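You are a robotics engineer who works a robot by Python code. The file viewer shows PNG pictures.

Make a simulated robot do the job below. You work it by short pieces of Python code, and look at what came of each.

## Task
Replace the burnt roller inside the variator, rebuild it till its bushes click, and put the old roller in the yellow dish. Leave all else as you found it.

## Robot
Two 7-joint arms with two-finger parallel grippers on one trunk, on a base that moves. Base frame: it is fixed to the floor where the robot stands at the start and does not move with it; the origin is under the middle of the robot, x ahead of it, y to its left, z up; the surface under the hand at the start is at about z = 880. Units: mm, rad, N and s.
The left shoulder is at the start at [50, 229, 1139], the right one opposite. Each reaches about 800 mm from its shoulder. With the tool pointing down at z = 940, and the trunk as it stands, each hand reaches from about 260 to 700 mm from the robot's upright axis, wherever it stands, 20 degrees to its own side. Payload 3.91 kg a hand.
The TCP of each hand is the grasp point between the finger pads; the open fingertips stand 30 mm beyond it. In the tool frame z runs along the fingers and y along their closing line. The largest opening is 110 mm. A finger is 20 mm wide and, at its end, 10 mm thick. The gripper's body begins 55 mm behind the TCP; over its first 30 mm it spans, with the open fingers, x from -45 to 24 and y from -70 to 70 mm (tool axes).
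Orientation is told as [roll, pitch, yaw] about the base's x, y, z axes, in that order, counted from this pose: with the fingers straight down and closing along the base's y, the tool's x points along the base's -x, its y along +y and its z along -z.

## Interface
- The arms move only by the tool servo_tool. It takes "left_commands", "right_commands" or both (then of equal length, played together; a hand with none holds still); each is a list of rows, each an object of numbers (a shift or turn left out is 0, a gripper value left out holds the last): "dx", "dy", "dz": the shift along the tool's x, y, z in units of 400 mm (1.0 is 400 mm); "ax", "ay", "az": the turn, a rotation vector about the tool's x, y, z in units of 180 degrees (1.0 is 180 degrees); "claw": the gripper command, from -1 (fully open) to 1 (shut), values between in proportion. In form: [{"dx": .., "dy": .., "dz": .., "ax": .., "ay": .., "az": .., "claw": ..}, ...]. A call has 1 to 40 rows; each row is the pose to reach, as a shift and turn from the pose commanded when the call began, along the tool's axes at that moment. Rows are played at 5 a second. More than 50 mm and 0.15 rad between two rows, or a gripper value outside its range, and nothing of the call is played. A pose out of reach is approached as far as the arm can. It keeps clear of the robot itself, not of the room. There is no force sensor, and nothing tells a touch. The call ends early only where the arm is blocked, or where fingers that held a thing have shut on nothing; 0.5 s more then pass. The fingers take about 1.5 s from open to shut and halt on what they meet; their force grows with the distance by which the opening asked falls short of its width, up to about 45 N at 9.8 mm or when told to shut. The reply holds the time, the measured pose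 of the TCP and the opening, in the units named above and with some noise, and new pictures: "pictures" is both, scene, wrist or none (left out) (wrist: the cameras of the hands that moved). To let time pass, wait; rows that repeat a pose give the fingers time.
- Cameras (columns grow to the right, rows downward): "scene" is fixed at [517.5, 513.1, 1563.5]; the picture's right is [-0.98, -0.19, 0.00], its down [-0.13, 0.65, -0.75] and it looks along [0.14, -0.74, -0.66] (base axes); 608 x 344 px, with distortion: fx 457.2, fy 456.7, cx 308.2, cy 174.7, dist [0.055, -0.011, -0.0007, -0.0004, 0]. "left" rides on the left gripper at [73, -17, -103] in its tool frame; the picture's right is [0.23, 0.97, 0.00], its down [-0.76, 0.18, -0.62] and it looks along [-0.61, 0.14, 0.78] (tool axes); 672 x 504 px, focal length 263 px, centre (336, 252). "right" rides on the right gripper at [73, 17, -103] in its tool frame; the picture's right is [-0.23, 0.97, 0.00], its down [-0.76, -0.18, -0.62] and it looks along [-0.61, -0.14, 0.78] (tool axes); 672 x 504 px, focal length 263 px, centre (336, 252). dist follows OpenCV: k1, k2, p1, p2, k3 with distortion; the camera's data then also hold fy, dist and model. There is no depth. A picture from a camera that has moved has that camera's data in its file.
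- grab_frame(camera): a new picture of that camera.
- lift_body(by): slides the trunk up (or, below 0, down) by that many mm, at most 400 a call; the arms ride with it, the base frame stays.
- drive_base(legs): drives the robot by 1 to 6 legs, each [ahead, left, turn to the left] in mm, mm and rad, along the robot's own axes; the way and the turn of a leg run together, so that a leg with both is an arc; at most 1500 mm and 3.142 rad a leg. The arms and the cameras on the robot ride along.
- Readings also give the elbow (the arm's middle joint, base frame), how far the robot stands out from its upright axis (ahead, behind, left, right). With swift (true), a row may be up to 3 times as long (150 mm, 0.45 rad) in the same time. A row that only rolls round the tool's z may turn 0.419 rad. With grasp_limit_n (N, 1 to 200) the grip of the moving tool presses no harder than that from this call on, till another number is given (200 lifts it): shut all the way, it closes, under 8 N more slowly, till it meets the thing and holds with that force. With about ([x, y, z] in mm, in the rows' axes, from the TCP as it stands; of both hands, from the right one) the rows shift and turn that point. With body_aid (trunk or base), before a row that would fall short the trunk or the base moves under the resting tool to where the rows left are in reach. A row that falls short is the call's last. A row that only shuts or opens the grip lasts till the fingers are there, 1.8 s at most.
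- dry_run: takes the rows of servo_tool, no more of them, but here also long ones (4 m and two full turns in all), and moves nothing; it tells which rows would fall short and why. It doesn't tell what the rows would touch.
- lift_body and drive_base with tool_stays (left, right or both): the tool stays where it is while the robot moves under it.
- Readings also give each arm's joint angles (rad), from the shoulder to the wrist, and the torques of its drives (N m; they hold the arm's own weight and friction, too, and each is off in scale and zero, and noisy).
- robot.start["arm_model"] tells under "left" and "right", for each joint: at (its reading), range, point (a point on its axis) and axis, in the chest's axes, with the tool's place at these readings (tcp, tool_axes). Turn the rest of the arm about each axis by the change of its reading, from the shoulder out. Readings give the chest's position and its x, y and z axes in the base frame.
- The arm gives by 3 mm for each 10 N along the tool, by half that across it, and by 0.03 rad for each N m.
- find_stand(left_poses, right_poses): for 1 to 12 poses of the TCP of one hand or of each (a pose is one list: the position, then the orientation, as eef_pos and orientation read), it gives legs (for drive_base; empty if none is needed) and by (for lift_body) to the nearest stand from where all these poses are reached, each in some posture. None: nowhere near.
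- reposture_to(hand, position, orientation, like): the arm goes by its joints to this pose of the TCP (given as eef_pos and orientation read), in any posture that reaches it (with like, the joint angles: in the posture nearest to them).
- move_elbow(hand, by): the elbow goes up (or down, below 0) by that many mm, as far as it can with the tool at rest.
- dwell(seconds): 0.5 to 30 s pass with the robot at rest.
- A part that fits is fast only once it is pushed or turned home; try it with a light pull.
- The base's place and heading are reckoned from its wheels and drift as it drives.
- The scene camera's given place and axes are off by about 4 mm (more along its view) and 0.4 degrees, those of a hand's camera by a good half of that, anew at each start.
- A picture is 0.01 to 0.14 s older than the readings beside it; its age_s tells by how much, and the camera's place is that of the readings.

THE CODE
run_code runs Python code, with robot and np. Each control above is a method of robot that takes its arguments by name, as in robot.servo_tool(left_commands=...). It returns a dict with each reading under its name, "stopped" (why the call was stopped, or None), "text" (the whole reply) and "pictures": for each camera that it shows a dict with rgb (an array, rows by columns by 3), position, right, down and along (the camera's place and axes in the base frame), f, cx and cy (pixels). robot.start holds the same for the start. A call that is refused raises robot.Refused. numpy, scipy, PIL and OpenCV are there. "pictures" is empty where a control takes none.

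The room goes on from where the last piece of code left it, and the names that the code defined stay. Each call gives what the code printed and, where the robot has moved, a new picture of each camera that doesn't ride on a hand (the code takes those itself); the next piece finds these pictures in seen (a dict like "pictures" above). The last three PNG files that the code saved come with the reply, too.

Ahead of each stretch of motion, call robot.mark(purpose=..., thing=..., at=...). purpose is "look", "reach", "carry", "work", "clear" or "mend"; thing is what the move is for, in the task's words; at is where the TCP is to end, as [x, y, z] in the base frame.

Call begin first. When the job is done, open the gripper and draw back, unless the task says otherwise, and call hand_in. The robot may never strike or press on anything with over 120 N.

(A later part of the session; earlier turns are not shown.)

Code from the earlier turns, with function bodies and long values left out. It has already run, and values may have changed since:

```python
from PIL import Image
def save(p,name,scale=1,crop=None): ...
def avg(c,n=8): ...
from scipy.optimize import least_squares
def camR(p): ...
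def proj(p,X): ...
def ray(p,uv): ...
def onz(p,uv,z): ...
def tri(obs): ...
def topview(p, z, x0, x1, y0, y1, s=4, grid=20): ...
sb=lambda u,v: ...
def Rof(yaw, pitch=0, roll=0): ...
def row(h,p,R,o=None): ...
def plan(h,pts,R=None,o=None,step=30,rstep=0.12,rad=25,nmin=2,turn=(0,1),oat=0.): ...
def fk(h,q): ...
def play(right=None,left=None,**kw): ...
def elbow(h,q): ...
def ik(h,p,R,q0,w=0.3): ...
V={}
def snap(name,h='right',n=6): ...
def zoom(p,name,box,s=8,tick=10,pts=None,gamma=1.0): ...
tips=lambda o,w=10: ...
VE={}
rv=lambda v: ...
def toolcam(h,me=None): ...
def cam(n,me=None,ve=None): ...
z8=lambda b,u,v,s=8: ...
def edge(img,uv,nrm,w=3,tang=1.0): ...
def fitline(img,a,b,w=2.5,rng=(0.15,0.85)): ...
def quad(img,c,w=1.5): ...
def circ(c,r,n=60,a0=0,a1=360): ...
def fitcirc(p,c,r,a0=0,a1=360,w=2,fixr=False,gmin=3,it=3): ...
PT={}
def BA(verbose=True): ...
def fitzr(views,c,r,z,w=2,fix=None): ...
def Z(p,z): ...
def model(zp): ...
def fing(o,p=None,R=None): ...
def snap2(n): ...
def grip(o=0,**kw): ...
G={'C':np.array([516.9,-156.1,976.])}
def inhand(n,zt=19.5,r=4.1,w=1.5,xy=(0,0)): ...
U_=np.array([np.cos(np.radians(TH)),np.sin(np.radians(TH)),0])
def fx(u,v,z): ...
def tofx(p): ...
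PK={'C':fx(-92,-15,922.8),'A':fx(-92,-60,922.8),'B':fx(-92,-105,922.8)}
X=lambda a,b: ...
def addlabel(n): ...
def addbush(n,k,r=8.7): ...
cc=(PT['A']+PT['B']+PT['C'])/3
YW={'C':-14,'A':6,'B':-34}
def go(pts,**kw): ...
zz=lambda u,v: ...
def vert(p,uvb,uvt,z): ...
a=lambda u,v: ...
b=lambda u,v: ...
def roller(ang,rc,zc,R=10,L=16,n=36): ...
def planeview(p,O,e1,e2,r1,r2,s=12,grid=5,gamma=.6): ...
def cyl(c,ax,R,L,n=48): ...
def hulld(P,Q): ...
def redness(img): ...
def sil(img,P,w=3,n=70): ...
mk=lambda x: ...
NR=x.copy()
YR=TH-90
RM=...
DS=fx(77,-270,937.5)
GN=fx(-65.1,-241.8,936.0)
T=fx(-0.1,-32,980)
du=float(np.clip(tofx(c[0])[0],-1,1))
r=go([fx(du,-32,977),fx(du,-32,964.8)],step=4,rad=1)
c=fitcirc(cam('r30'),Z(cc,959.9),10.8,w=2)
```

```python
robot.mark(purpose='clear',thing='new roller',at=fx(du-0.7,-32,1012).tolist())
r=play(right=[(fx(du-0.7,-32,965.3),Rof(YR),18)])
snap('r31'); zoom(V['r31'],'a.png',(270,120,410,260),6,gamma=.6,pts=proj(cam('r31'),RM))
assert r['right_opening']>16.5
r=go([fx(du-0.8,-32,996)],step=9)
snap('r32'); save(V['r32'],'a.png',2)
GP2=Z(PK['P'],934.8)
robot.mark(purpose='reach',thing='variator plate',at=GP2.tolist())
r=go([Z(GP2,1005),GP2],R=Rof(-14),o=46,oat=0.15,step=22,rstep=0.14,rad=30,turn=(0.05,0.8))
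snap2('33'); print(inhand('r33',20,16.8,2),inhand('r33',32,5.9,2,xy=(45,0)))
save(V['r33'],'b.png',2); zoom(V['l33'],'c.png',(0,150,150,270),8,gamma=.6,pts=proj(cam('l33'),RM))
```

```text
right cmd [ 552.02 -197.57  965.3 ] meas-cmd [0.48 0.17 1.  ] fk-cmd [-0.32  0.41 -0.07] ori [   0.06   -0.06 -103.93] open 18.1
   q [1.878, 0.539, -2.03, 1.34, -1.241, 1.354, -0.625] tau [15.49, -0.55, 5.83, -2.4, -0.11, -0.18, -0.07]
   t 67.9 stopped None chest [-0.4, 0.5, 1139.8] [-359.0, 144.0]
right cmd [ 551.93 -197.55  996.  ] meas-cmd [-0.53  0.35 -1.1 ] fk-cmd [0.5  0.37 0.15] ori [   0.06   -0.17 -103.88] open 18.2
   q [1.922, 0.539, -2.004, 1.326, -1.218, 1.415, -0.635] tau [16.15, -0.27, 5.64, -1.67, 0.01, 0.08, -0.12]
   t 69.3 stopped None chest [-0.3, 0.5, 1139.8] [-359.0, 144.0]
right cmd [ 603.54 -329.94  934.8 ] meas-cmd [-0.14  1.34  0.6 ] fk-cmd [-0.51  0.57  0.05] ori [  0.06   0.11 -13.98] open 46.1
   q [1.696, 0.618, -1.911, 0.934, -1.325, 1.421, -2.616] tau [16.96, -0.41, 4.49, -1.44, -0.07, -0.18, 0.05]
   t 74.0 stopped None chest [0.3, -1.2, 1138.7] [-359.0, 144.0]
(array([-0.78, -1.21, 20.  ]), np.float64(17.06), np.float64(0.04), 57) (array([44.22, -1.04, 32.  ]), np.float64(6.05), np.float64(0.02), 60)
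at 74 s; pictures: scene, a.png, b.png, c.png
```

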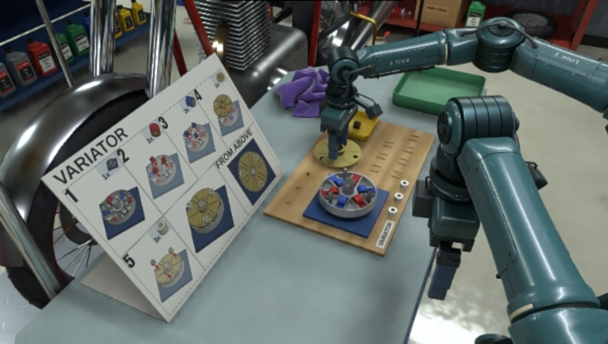

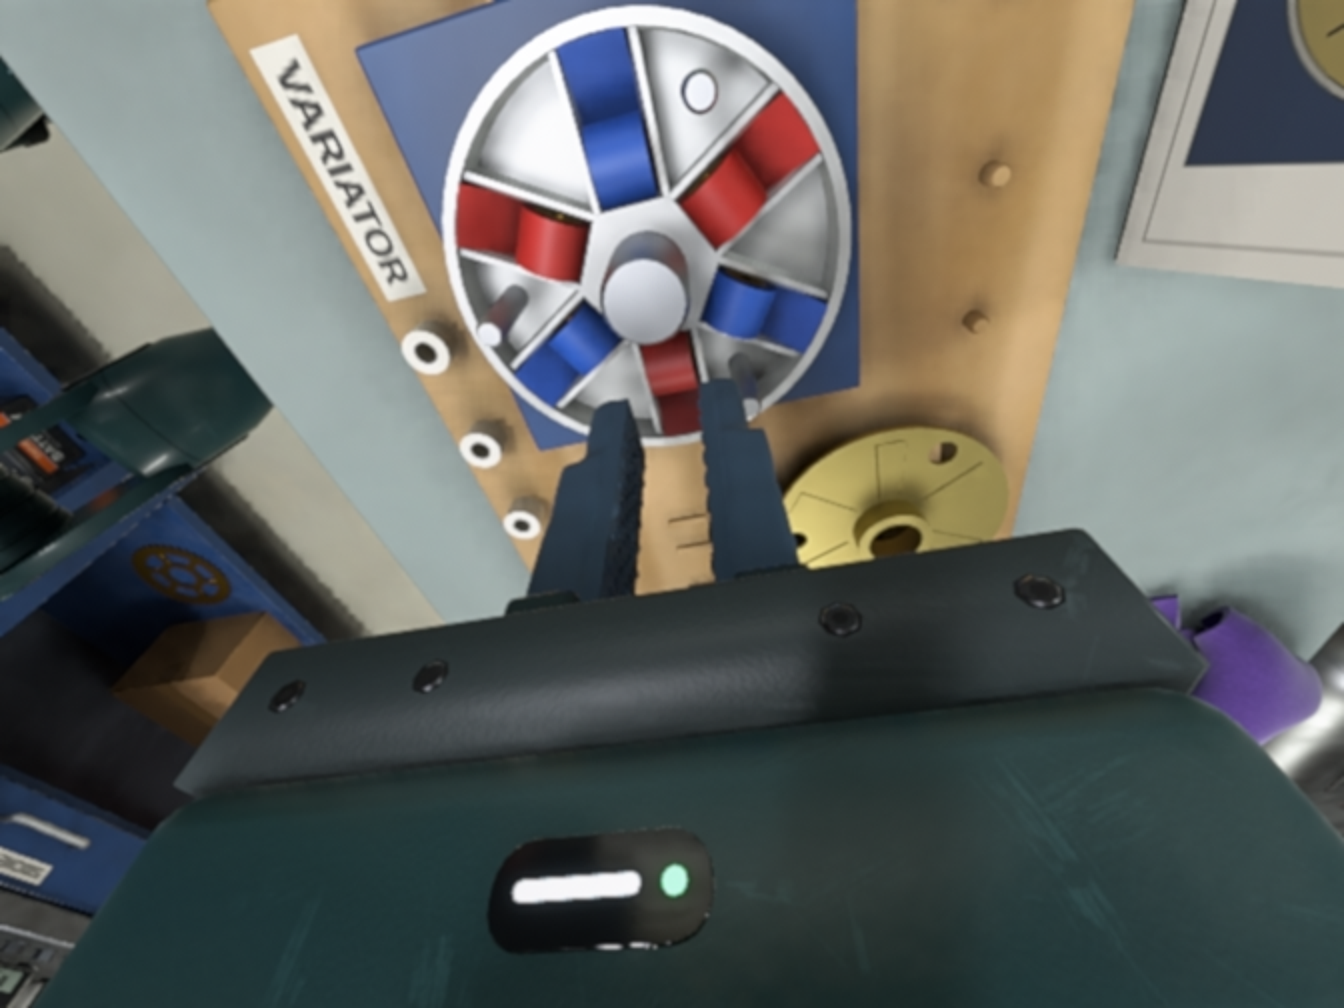

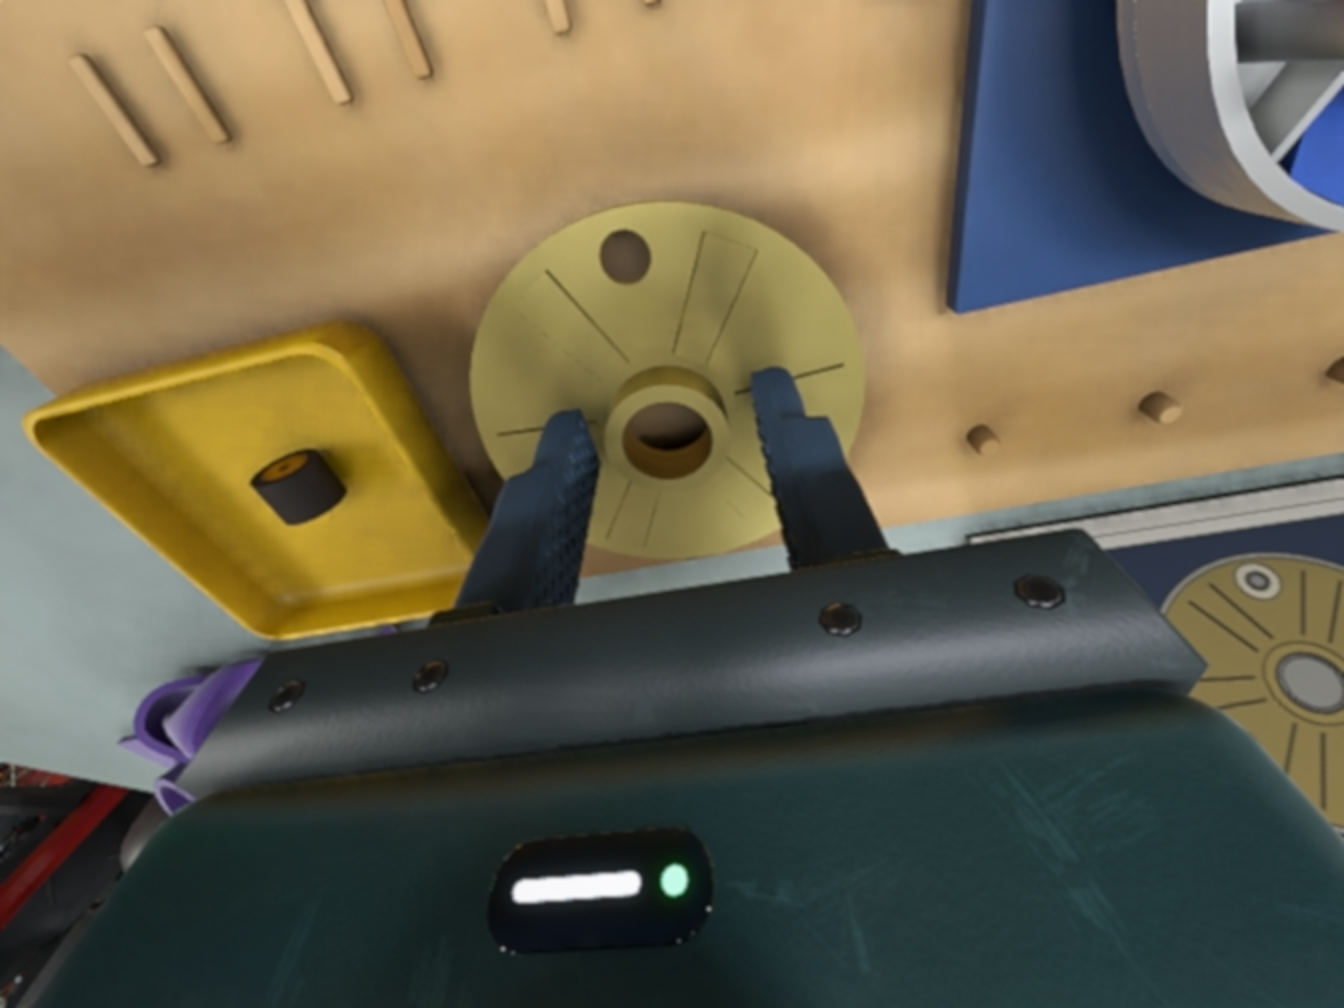

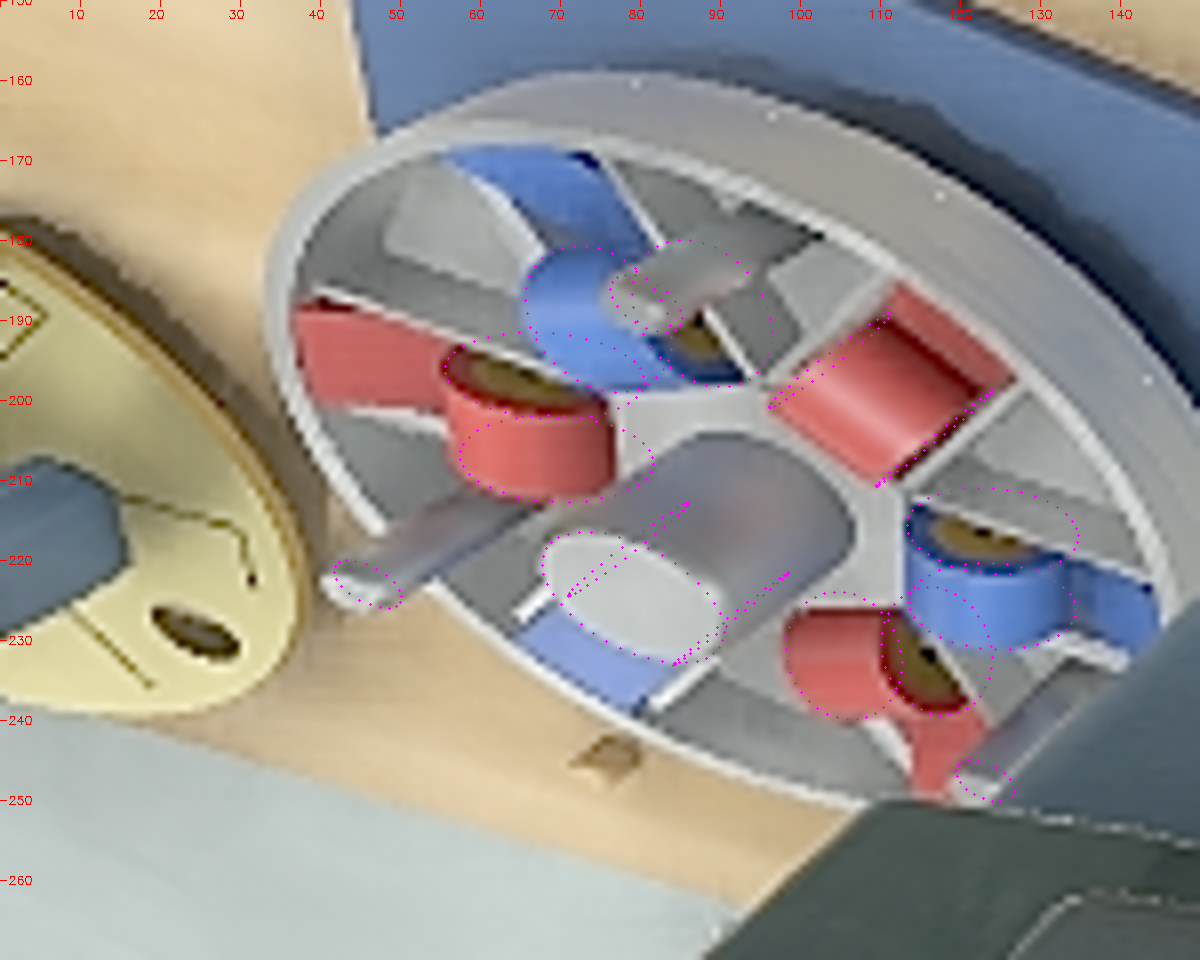

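```python
GP3=GP2+Rof(-14)@np.array([-0.4,-1.1,-0.5])
r=play(right=[(GP3,Rof(-14),0)],grasp_limit_n=40); snap('r34'); print(inhand('r34',20,16.8,2),inhand('r34',32,5.9,2,xy=(45,0)))
assert 31<r['right_opening']<36
robot.mark(purpose='carry',thing='variator plate',at=G['P'].tolist())
r=go([Z(GP3,1018),Z(cc,1018),Z(cc,1000)],step=24,rad=25)
snap2('35'); print(inhand('r35',20,16.8,2),inhand('r35',20,12.1,1.5),inhand('r35',32,5.9,2,xy=(45,0)))
zoom(V['r35'],'b.png',(180,0,480,290),4,gamma=.8,pts=proj(cam('r35'),np.vstack([RM[-100:],[PT['P1'],PT['P2'],PT['Lc']]]))); zoom(V['l35'],'c.png',(0,150,170,270),7,gamma=.6,pts=proj(cam('l35'),np.vstack([RM[-100:],circ(Z(cc,980),16.8,40),circ(Z(PT['C'],968),6,20)])))
```

```text
right cmd [ 603.66 -331.1   935.3 ] meas-cmd [-0.26  0.7   0.1 ] fk-cmd [0.09 0.5  0.96] ori [  0.06   0.   -14.09] open 33.6
   q [1.698, 0.618, -1.911, 0.93, -1.325, 1.422, -2.62] tau [16.4, -0.32, 4.76, -1.39, 0.09, -0.01, -0.08]
   t 74.8 stopped None chest [0.3, -1.2, 1138.7] [-359.0, 144.0]
(array([ 0.05,  0.13, 20.  ]), np.float64(16.94), np.float64(0.07), 59) (array([44.66,  0.31, 32.  ]), np.float64(6.0), np.float64(0.02), 60)
right cmd [ 559.97 -166.58 1000.  ] meas-cmd [-0.87  0.38 -0.2 ] fk-cmd [-0.08  0.86 -0.04] ori [  0.06   0.11 -14.09] open 33.3
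   q [1.855, 0.471, -1.89, 1.262, -1.271, 1.473, -2.162] tau [17.35, 0.02, 6.21, -1.74, 0.04, -0.04, -0.05]
   t 78.2 stopped None chest [0.3, -0.8, 1140.4] [-359.0, 144.0]
(array([ 0.08,  0.15, 20.  ]), np.float64(16.92), np.float64(0.07), 56) (array([-0.01,  0.12, 20.  ]), np.float64(12.22), np.float64(0.06), 60) (array([44.71,  0.3 , 32.  ]), np.float64(6.02), np.float64(0.08), 60)
at 78 s; pictures: scene, b.png, c.png
```

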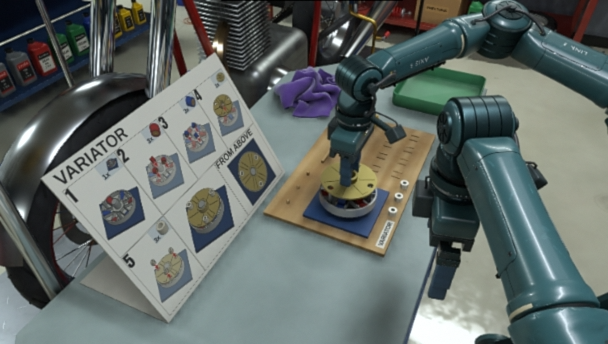

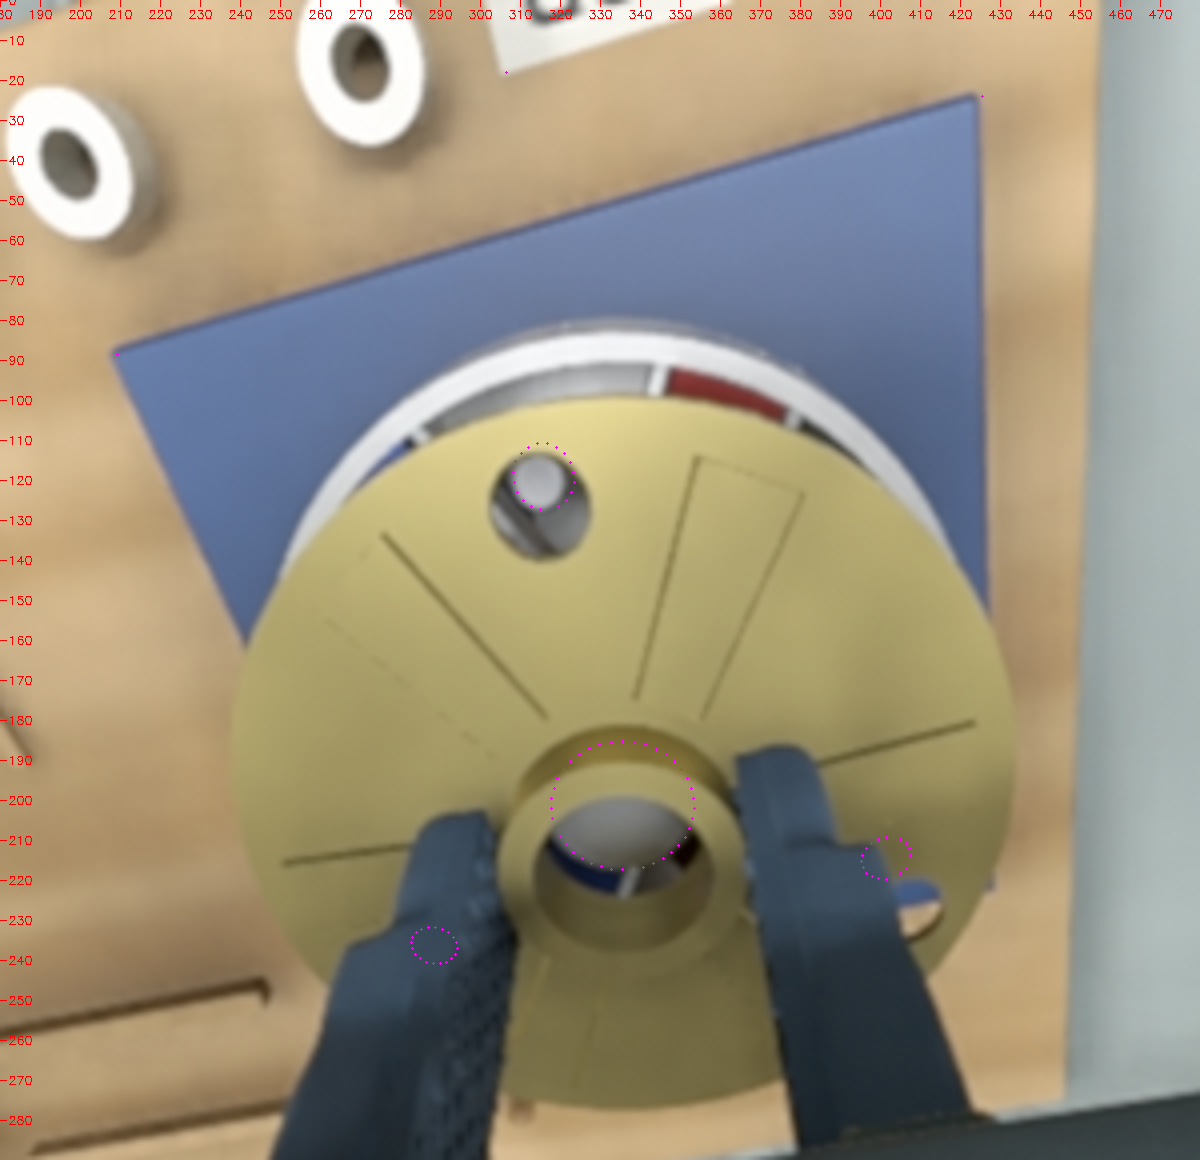

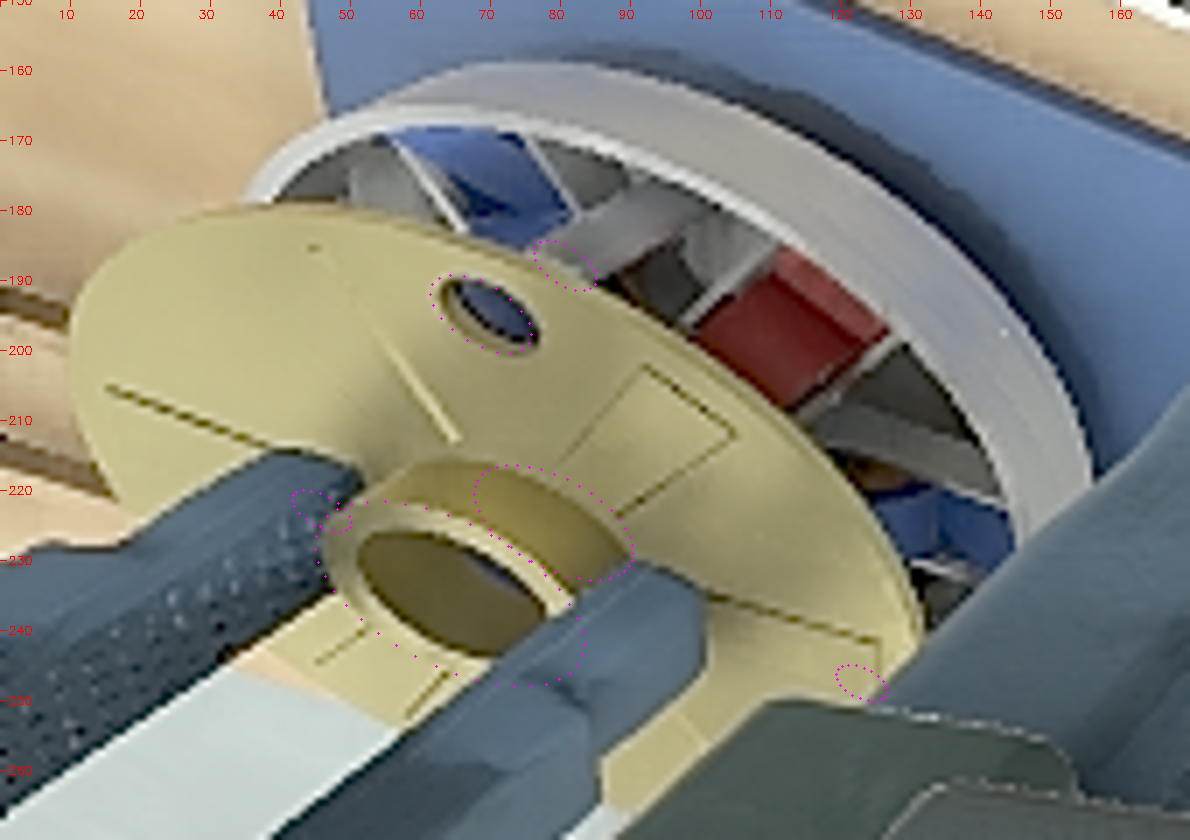

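```python
p=cam('r35'); c1=fitcirc(p,Z(PT['C'],953.3),3.15,w=1.5); c2=fitcirc(p,Z(cc,959.9),10.68,-70,40,w=2,fixr=True); print(tofx(c1[0]),c1[1:],tofx(c2[0]),c2[1:])
r=go([fx(0,-0.6,997),fx(0,-0.6,984)],step=4,rad=1)
assert r['right_eef_pos'][2]<986
r=go([fx(0,-0.6,975.3)],step=4)
snap2('36'); print(inhand('r36',20,16.8,2),inhand('r36',32,5.9,2,xy=(45,0)))
def side(a,b,name,box,s=6,gamma=.7):
    ims=[np.array(Image.fromarray((255*(np.clip(V[n]['rgb'],0,255)/255)**gamma).astype(np.uint8)).crop(box).resize(((box[2]-box[0])*s,(box[3]-box[1])*s),Image.BICUBIC)) for n in (a,b)]
    Image.fromarray(np.hstack(ims)).save(name)
side('l16','l36','a.png',(20,150,170,260),5); side('r16','r36','b.png',(220,70,450,290),3)
```

```text
[-45.02  -0.73 953.3 ] (np.float64(3.373998515855495), np.float64(0.08251349277013875), 58) [ -0.08  -0.72 959.9 ] (np.float64(10.68), np.float64(0.14729036741882595), 59)
right cmd [ 559.83 -167.16  984.  ] meas-cmd [0.37 0.16 0.9 ] fk-cmd [0.01 0.51 0.16] ori [  0.06   0.11 -13.98] open 33.3
   q [1.829, 0.475, -1.897, 1.269, -1.286, 1.447, -2.157] tau [17.26, -0.35, 6.46, -2.07, -0.06, -0.08, -0.04]
   t 79.6 stopped None chest [0.2, -0.7, 1140.3] [-359.0, 144.0]
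right cmd [ 559.83 -167.16  975.3 ] meas-cmd [ 0.27 -0.24  1.2 ] fk-cmd [0.49 0.45 1.42] ori [  0.06   0.   -14.09] open 33.3
   q [1.817, 0.475, -1.901, 1.271, -1.295, 1.433, -2.155] tau [14.43, -0.6, 5.3, -1.39, 0.11, -0.09, -0.08]
   t 80.5 stopped None chest [0.3, 0.2, 1139.1] [-359.0, 144.0]
(array([ 0.09,  0.16, 20.  ]), np.float64(16.9), np.float64(0.06), 58) (array([44.84,  0.36, 32.  ]), np.float64(5.8), np.float64(0.05), 60)
at 80 s; pictures: scene, a.png, b.png
```

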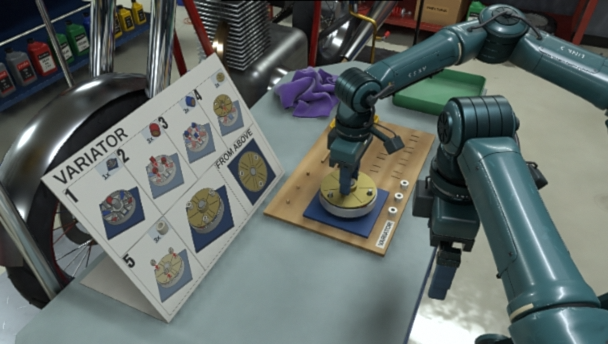

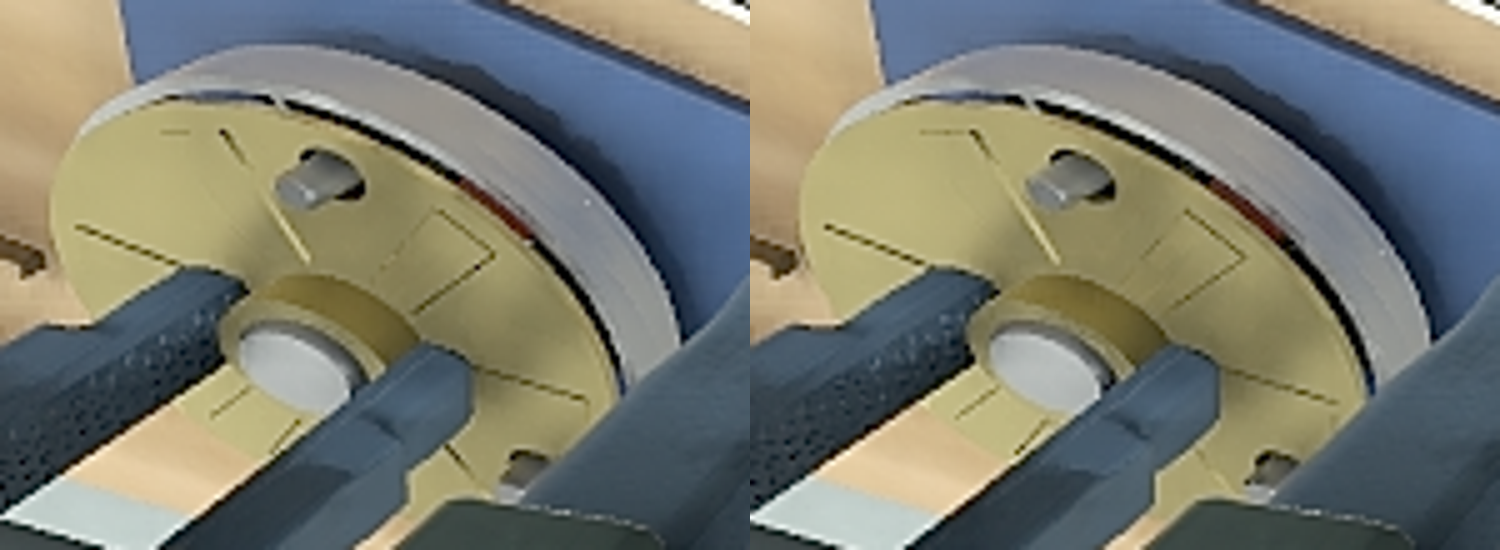

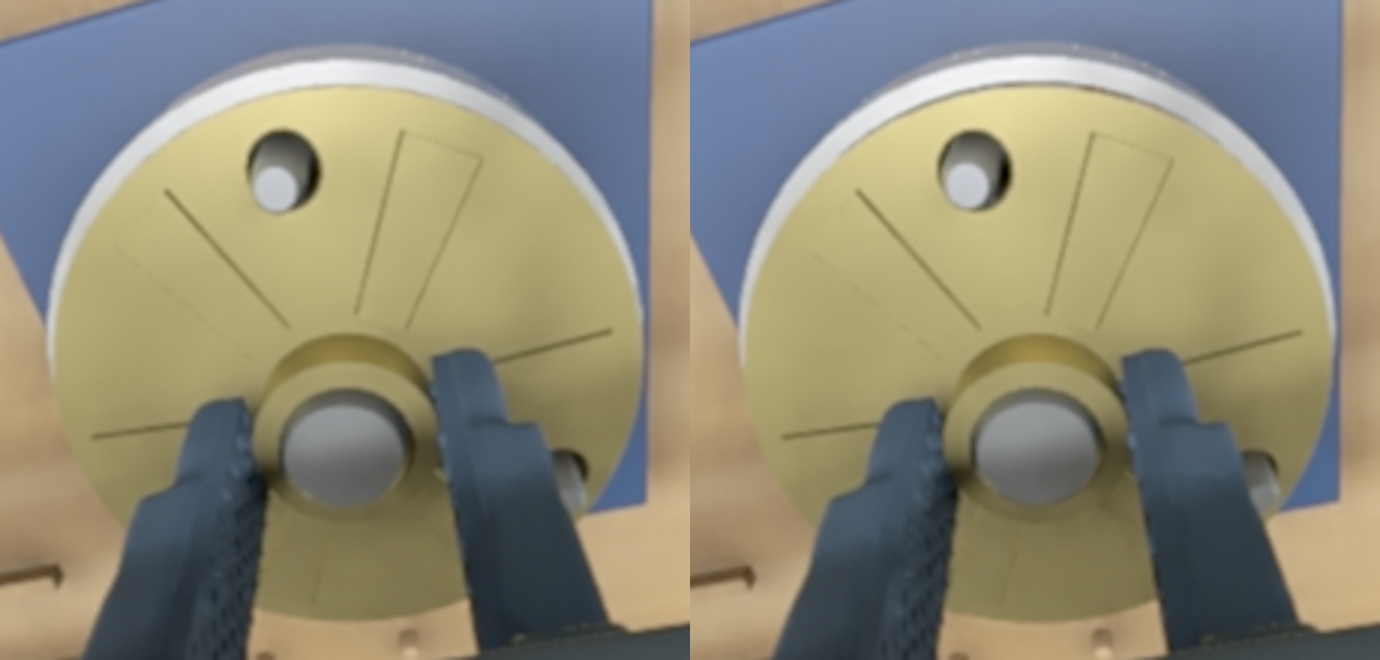

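```python
BZ=905.9
for k in 'CAB':
    for n in ['r15','r35','r36']:
        try: c=fitcirc(cam(n),Z(PK[k],BZ),8.7); print(k,n,c[0]-Z(PK[k],BZ),round(c[1],2))
        except Exception as e: print(k,n,e)
robot.mark(purpose='clear',thing='variator plate',at=fx(0,-0.6,976.5).tolist())
r=play(right=[(fx(0,-0.6,976.5),Rof(-14),44)])
T=Z(PK['B'],926.3)
robot.mark(purpose='reach',thing='right-hand bush',at=T.tolist())
r=go([fx(0,-0.6,1012),Z(T,1008),T],o=30,oat=0.35,step=25,rad=20)
snap2('37'); print(inhand('r37',20.4,8.7,2),inhand('r37',20.4))
save(V['r37'],'b.png',2); side('l1','l37','a.png',(20,150,170,260),5)
```

```text
C r15 [-0.52 -0.23  0.  ] 8.64
C r35 [-0.96 -0.62  0.  ] 8.7
C r36 [-0.87 -0.4   0.  ] 8.59
A r15 [-0.12 -0.58  0.  ] 8.6
A r35 [-0.38 -1.2   0.  ] 8.67
A r36 [-0.18 -0.51  0.  ] 8.57
B r15 [0.37 0.47 0.  ] 8.6
B r35 [ 0.32 -0.5   0.  ] 8.66
B r36 [0.59 0.67 0.  ] 8.57
right cmd [ 559.83 -167.16  976.5 ] meas-cmd [ 0.07  1.56 -1.  ] fk-cmd [-0.02  0.2  -0.87] ori [  0.06   0.   -13.98] open 44.3
   q [1.815, 0.476, -1.901, 1.272, -1.295, 1.433, -2.155] tau [16.24, -0.07, 5.75, -1.46, 0.02, -0.05, -0.01]
   t 81.1 stopped None chest [0.6, 0.2, 1138.9] [-359.0, 144.0]
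right cmd [ 445.96 -246.85  926.3 ] meas-cmd [ 0.04 -0.35 -0.1 ] fk-cmd [0.88 0.54 0.2 ] ori [ -0.06   0.23 -14.09] open 30.3
   q [1.859, 0.904, -2.014, 1.854, -1.454, 1.318, -2.002] tau [11.97, -1.34, 5.93, -0.63, 0.01, -0.06, -0.01]
   t 84.3 stopped None chest [0.6, 0.2, 1138.9] [-359.0, 144.0]
(array([ 0.31, -0.25, 20.4 ]), np.float64(8.61), np.float64(0.06), 60) (array([ 0.05, -0.29, 20.4 ]), np.float64(4.0), np.float64(0.02), 60)
at 84 s; pictures: scene, b.png, a.png
```

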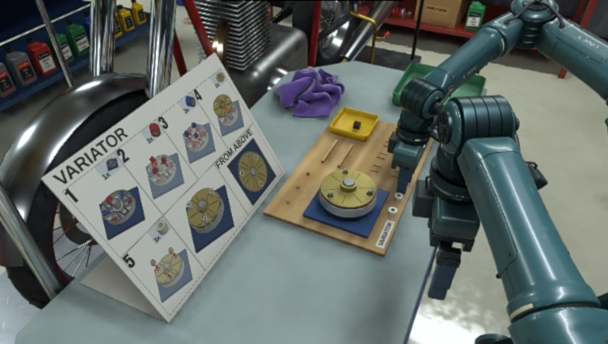

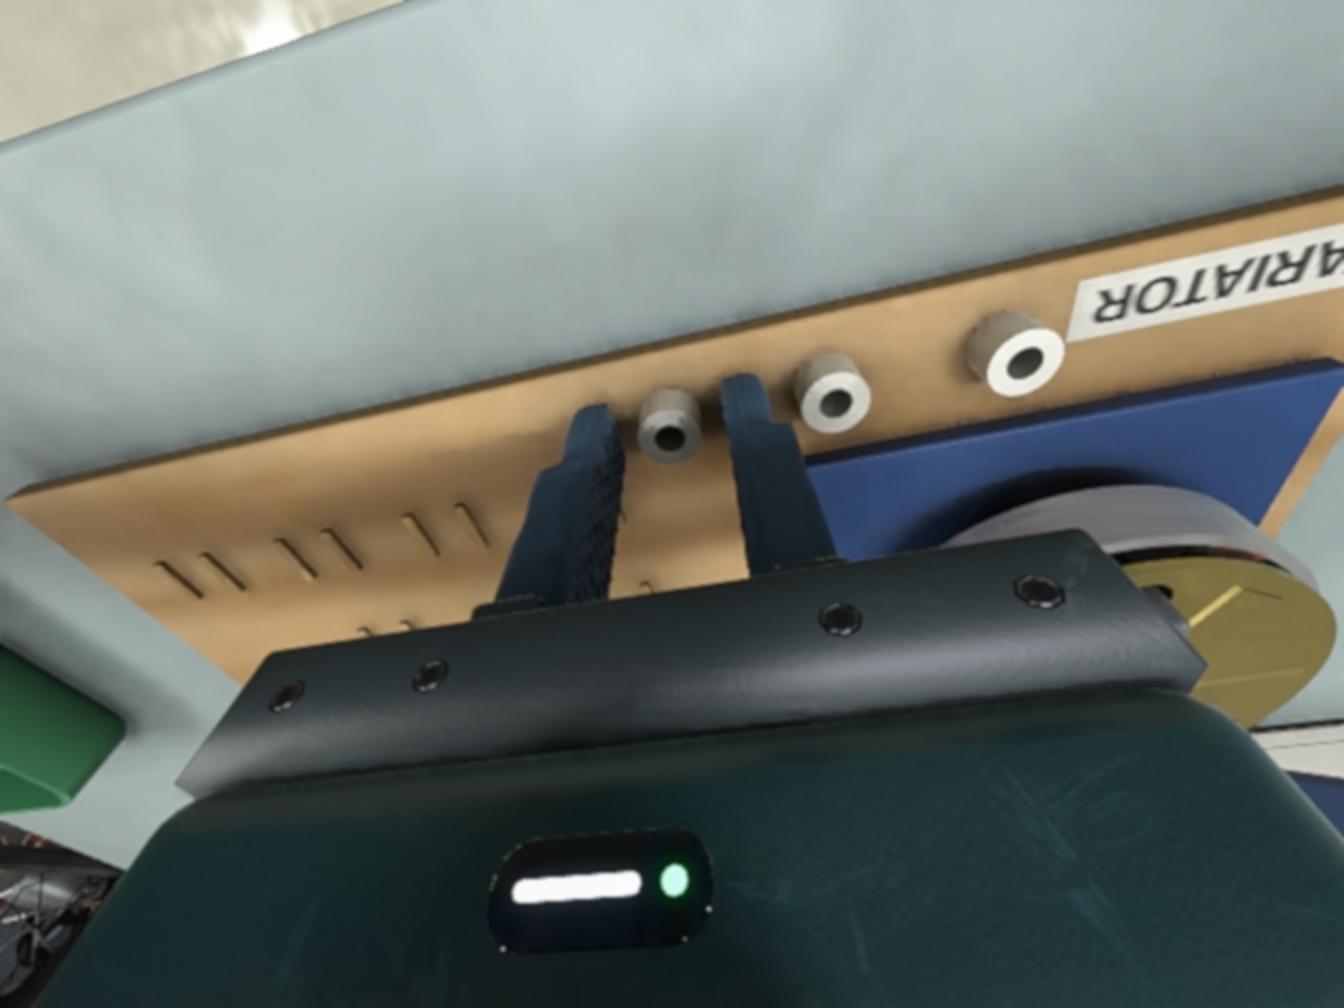

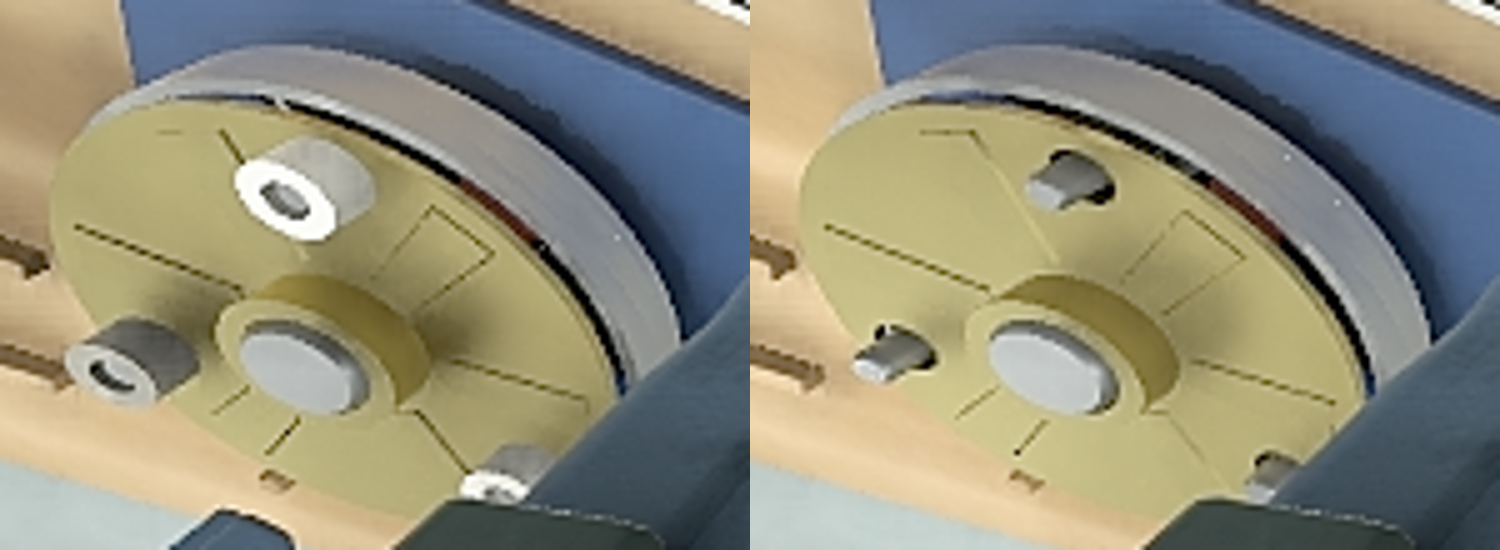

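```python
r=grip(0); snap('r38'); print(inhand('r38',20.4))
assert 14<r['right_opening']<18
robot.mark(purpose='carry',thing='right-hand bush',at=G['B'].tolist())
r=go([Z(PK['B'],1012),Z(G['B'],1012),Z(G['B'],991)],R=Rof(YW['B']),step=25,rad=20,turn=(0.25,0.9))
snap2('39'); print(inhand('r39',20.4))
FE={'S':(Z(cc,959.9),10.68)}; FE.update({'p'+k:(Z(PT[k],953.3),3.2) for k in 'ABC'}); FE.update({'b'+k:(PT[k].copy(),8.7) for k in 'ABC'})
def feats(n,ks,show=True):
    p=cam(n); out={}
    for k in ks:
        if k in FE:
            c=fitcirc(p,FE[k][0],FE[k][1],w=2); out[k]=proj(p,c[0])
            if show: print('   ',n,k,(c[0]-FE[k][0])[:2],round(c[1],2),round(c[2],2))
    return out
def locate(n,ks,sig=(.7,.7,.7,3,3,3),show=True):
    for it in range(2):
        o=feats(n,ks,show and it==0); Xs=np.array([FE[k][0] for k in o]); uv=np.array(list(o.values()))
        s=least_squares(lambda v:np.r_[(proj(cam(n,None,v),Xs)-uv).ravel()/0.25,v/np.array(sig)],VE.get(n,np.zeros(6))); VE[n]=s.x
    print(n,'pose error',s.x,'res',s.fun[:-6]*0.25); return cam(n)
def heldxy(n,ks,zt,**kw):
    p=locate(n,ks,**kw); ih=inhand(n,zt)[0]; top=p['tp']+p['tR']@ih; return top
for n,zt in [('r11',19.2),('r12',19.2),('r13',19.2),('r39',20.4)]:
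    print(n,'bush top - seat',heldxy(n,['S','pA','pC'],zt)-PT['B'])
zoom(V['r39'],'b.png',(270,80,450,250),7,gamma=.8); zoom(V['l39'],'c.png',(0,150,170,270),7,gamma=.6,pts=proj(cam('l39'),np.vstack([circ(Z(PT['B'],z),8.6,30) for z in (957.3,970.6)])))
```

```text
right cmd [ 445.96 -246.85  926.3 ] meas-cmd [-0.06 -0.35 -0.1 ] fk-cmd [ 0.64  0.14 -0.  ] ori [ -0.06   0.23 -14.09] open 15.7
   q [1.857, 0.906, -2.012, 1.854, -1.454, 1.319, -2.002] tau [11.96, -1.96, 5.94, -0.44, 0.04, -0.06, -0.03]
   t 85.3 stopped None chest [0.6, 0.2, 1138.9] [-359.0, 144.0]
(array([ 0.01, -0.09, 20.4 ]), np.float64(4.04), np.float64(0.02), 60)
right cmd [ 572.45 -209.7   991.  ] meas-cmd [0.95 0.1  0.  ] fk-cmd [ 0.24 -0.2  -0.22] ori [  0.06   0.06 -34.15] open 15.7
   q [1.836, 0.532, -1.906, 1.211, -1.286, 1.468, -1.92] tau [15.75, -0.52, 5.41, -1.64, 0.01, -0.1, -0.03]
   t 88.4 stopped None chest [0.6, 0.2, 1139.3] [-359.0, 144.0]
(array([-0.02, -0.06, 20.4 ]), np.float64(4.17), np.float64(0.03), 60)
    r11 S [0.02 0.18] 10.52 0.03
    r11 pA [1.04 0.39] 3.11 0.06
    r11 pC [0.12 0.29] 3.2 0.03
r11 pose error [ 0.1  -0.14 -0.73 -3.34  4.22  2.15] res [ 0.4   0.58 -0.41 -0.4  -0.01 -0.18]
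r11 bush top - seat [ 0.17 -0.19 -0.87]
    r12 S [-0.03  0.1 ] 10.5 0.04
    r12 pA [0.98 0.24] 3.1 0.06
    r12 pC [0.15 0.21] 3.22 0.01
r12 pose error [ 0.1  -0.04 -0.58 -3.1   4.26  2.48] res [ 0.4   0.59 -0.39 -0.41 -0.01 -0.18]
r12 bush top - seat [ 0.1  -0.08 -0.71]
    r13 S [-0.31  0.05] 10.55 0.03
    r13 pA [0.55 0.15] 3.09 0.06
    r13 pC [-0.19  0.13] 3.25 0.03
r13 pose error [ 0.41  0.05 -0.67 -2.05  2.23  2.14] res [ 0.31  0.47 -0.33 -0.37  0.03 -0.11]
r13 bush top - seat [ 0.43 -0.07 26.89]
    r39 S [-0.32  0.11] 10.6 0.04
    r39 pA [0.31 0.53] 3.21 0.08
    r39 pC [-0.36 -0.  ] 3.2 0.04
r39 pose error [ 0.29 -0.14 -0.8  -2.49  2.38 -2.74] res [ 0.31  0.37 -0.4  -0.15  0.08 -0.2 ]
r39 bush top - seat [ 0.22 -0.25 12.57]
at 88 s; pictures: scene, b.png, c.png
```

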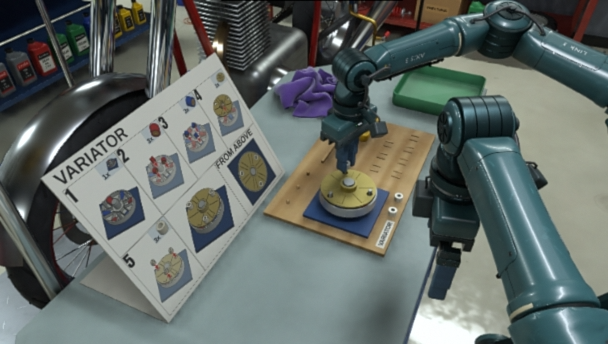

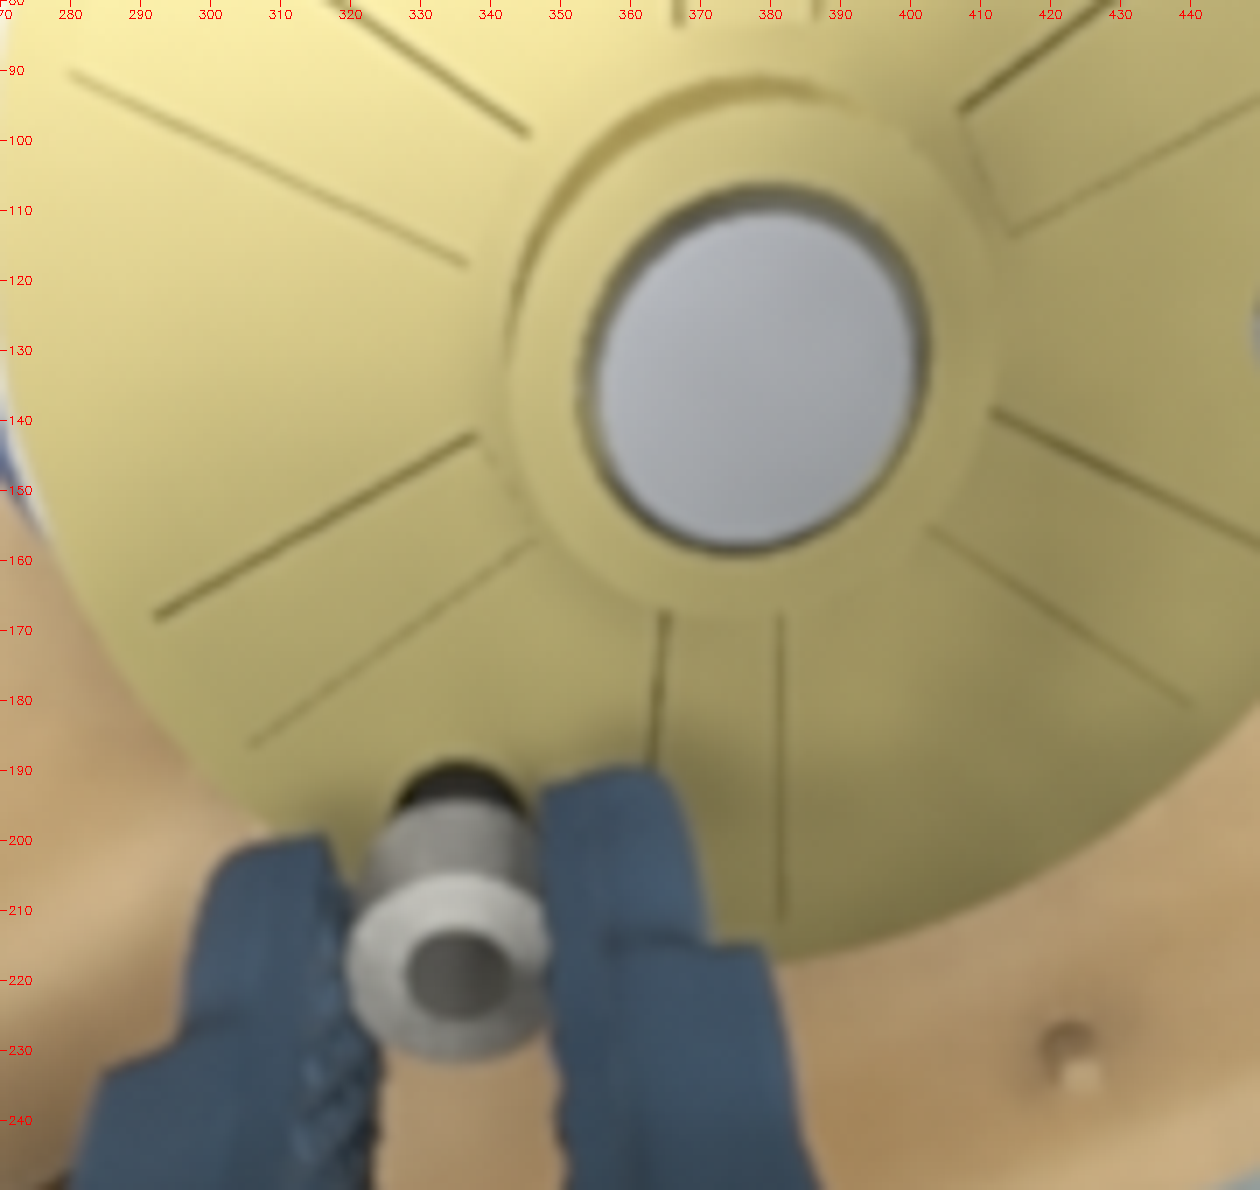

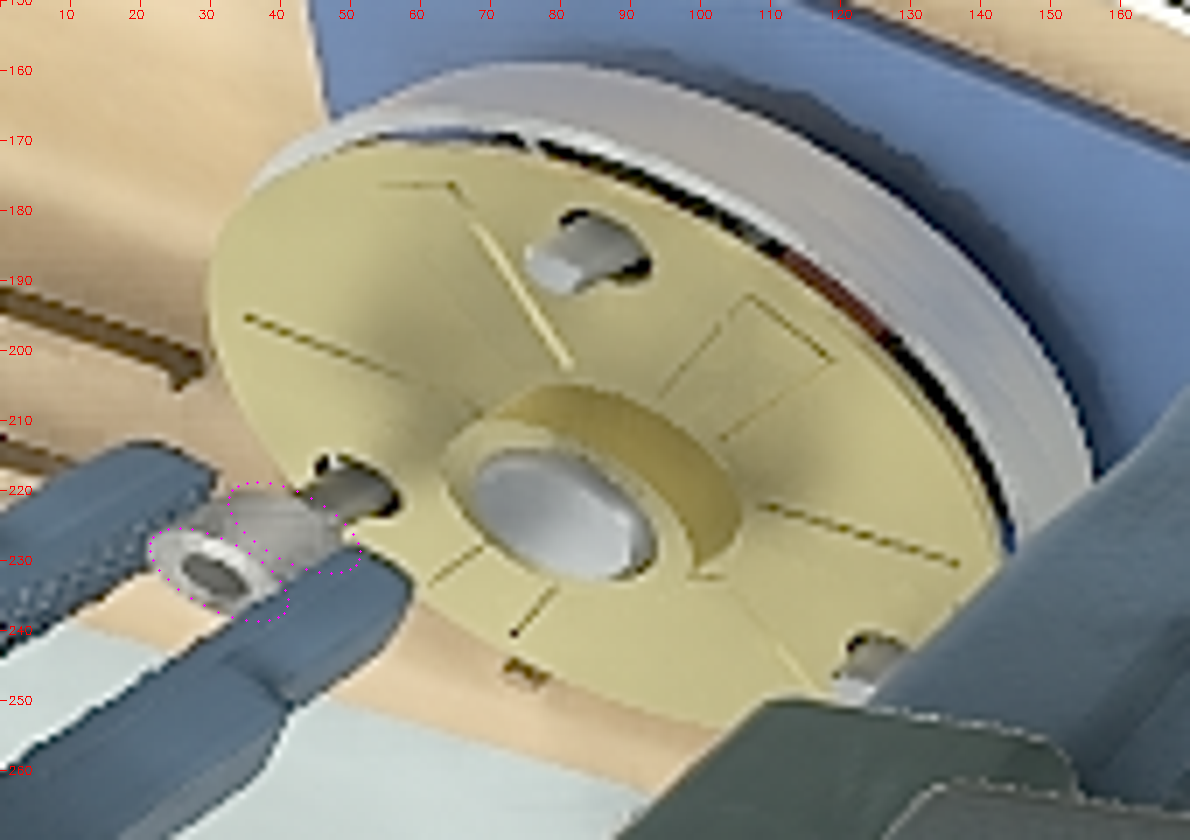

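```python
for k in 'ABC': FE['p'+k]=(Z(PT[k],954.4),3.2)
for n,zt in [('r11',19.2),('r12',19.2),('r39',20.4)]:
    print(n,'bush top - seat',heldxy(n,['S','pA','pC'],zt,show=False)-PT['B'])
robot.mark(purpose='work',thing='right-hand bush',at=Z(G['B'],977.6).tolist())
r=go([Z(G['B'],977.6)],step=3.5)
snap2('40'); print('bush top - seat',heldxy('r40',['S','pA','pC'],20.4,sig=(1,1,5,3,3,3))-PT['B'],inhand('r40',20.4))
side('l12','l40','a.png',(0,180,110,260),7); side('r12','r40','b.png',(290,100,430,250),5)
```

```text
r11 pose error [ 0.01 -0.16 -0.11 -1.31  1.65  1.95] res [ 0.23  0.2  -0.15 -0.14 -0.07 -0.05]
r11 bush top - seat [ 0.12 -0.17 -0.25]
r12 pose error [ 0.01 -0.06  0.04 -1.08  1.69  2.28] res [ 0.23  0.22 -0.14 -0.16 -0.08 -0.05]
r12 bush top - seat [ 0.05 -0.06 -0.1 ]
r39 pose error [ 0.19 -0.17 -0.17 -0.84  0.55 -2.99] res [ 0.16  0.06 -0.17  0.07  0.01 -0.1 ]
r39 bush top - seat [ 0.16 -0.25 13.19]
right cmd [ 572.45 -209.7   977.6 ] meas-cmd [ 0.25 -0.7   0.3 ] fk-cmd [-0.2  -0.18 -0.82] ori [  0.06   0.06 -34.15] open 15.7
   q [1.813, 0.534, -1.911, 1.218, -1.299, 1.445, -1.916] tau [14.63, -0.45, 5.33, -1.3, 0.01, -0.15, 0.02]
   t 89.9 stopped None chest [0.5, 0.2, 1139.3] [-359.0, 144.0]
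    r40 S [-0.16  0.29] 10.54 0.02
    r40 pA [-0.18  0.29] 3.1 0.05
    r40 pC [0.03 0.16] 3.15 0.02
r40 pose error [-0.08 -0.27  0.36 -0.49  0.71 -1.72] res [ 0.09  0.09 -0.11  0.01  0.01 -0.08]
bush top - seat [-0.12 -0.28  0.32] (array([ 0.02, -0.02, 20.4 ]), np.float64(4.18), np.float64(0.03), 60)
Traceback (most recent call last):
  File "code45", line 8, in <module>
    side('l12','l40','a.png',(0,180,110,260),7); side('r12','r40','b.png',(290,100,430,250),5)
    ~~~~^^^^^^^^^^^^^^^^^^^^^^^^^^^^^^^^^^^^^^^
  File "code42", line 8, in side
    ims=[np.array(Image.fromarray((255*(np.clip(V[n]['rgb'],0,255)/255)**gamma).astype(np.uint8)).crop(box).resize(((box[2]-box[0])*s,(box[3]-box[1])*s),Image.BICUBIC)) for n in (a,b)]
                                                ~^^^
KeyError: 'l12'
at 90 s; pictures: scene
```

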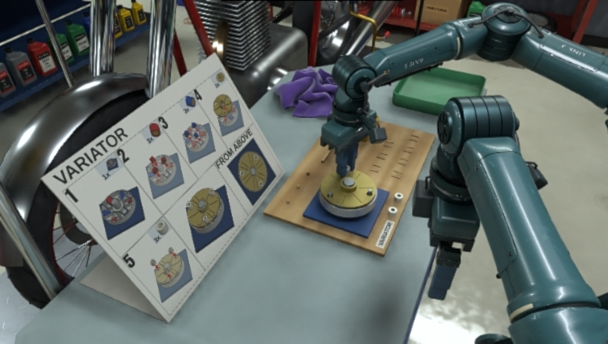

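```python
def state(n,k,ks,zt=20.4):
    snap2(n); t=heldxy('r'+n,ks,zt,sig=(1,1,10,4,4,4),show=False); print('>>',n,'bush top - seat',t-PT[k],'hand z - cmd',VE['r'+n][2].round(2),inhand('r'+n,zt)); return t-PT[k]
r=go([Z(G['B'],970)],step=2.5)
VE['r41']=np.array([0,0,7.3,0,0,0.]); state('41','B',['S','pA','pC'])
side('l11','l41','a.png',(0,180,110,260),7); side('r12','r41','b.png',(290,100,430,250),5)
```

```text
right cmd [ 572.45 -209.7   970.  ] meas-cmd [-0.45 -0.4   6.6 ] fk-cmd [ 1.14 -0.61  5.79] ori [  0.23  -0.23 -34.03] open 15.7
   q [1.81, 0.536, -1.909, 1.218, -1.304, 1.438, -1.916] tau [9.25, -1.23, 2.25, 0.26, 0.42, 0.02, 0.03]
   t 90.9 stopped None chest [-0.8, 0.3, 1139.1] [-359.0, 144.0]
r41 pose error [ 0.4  -0.32  6.85 -0.56  0.54 -1.87] res [ 0.08  0.03 -0.06  0.02 -0.01 -0.04]
>> 41 bush top - seat [ 0.35 -0.29 -0.79] hand z - cmd 6.85 (array([ 0.06,  0.  , 20.4 ]), np.float64(4.21), np.float64(0.03), 60)
at 91 s; pictures: scene, a.png, b.png
```

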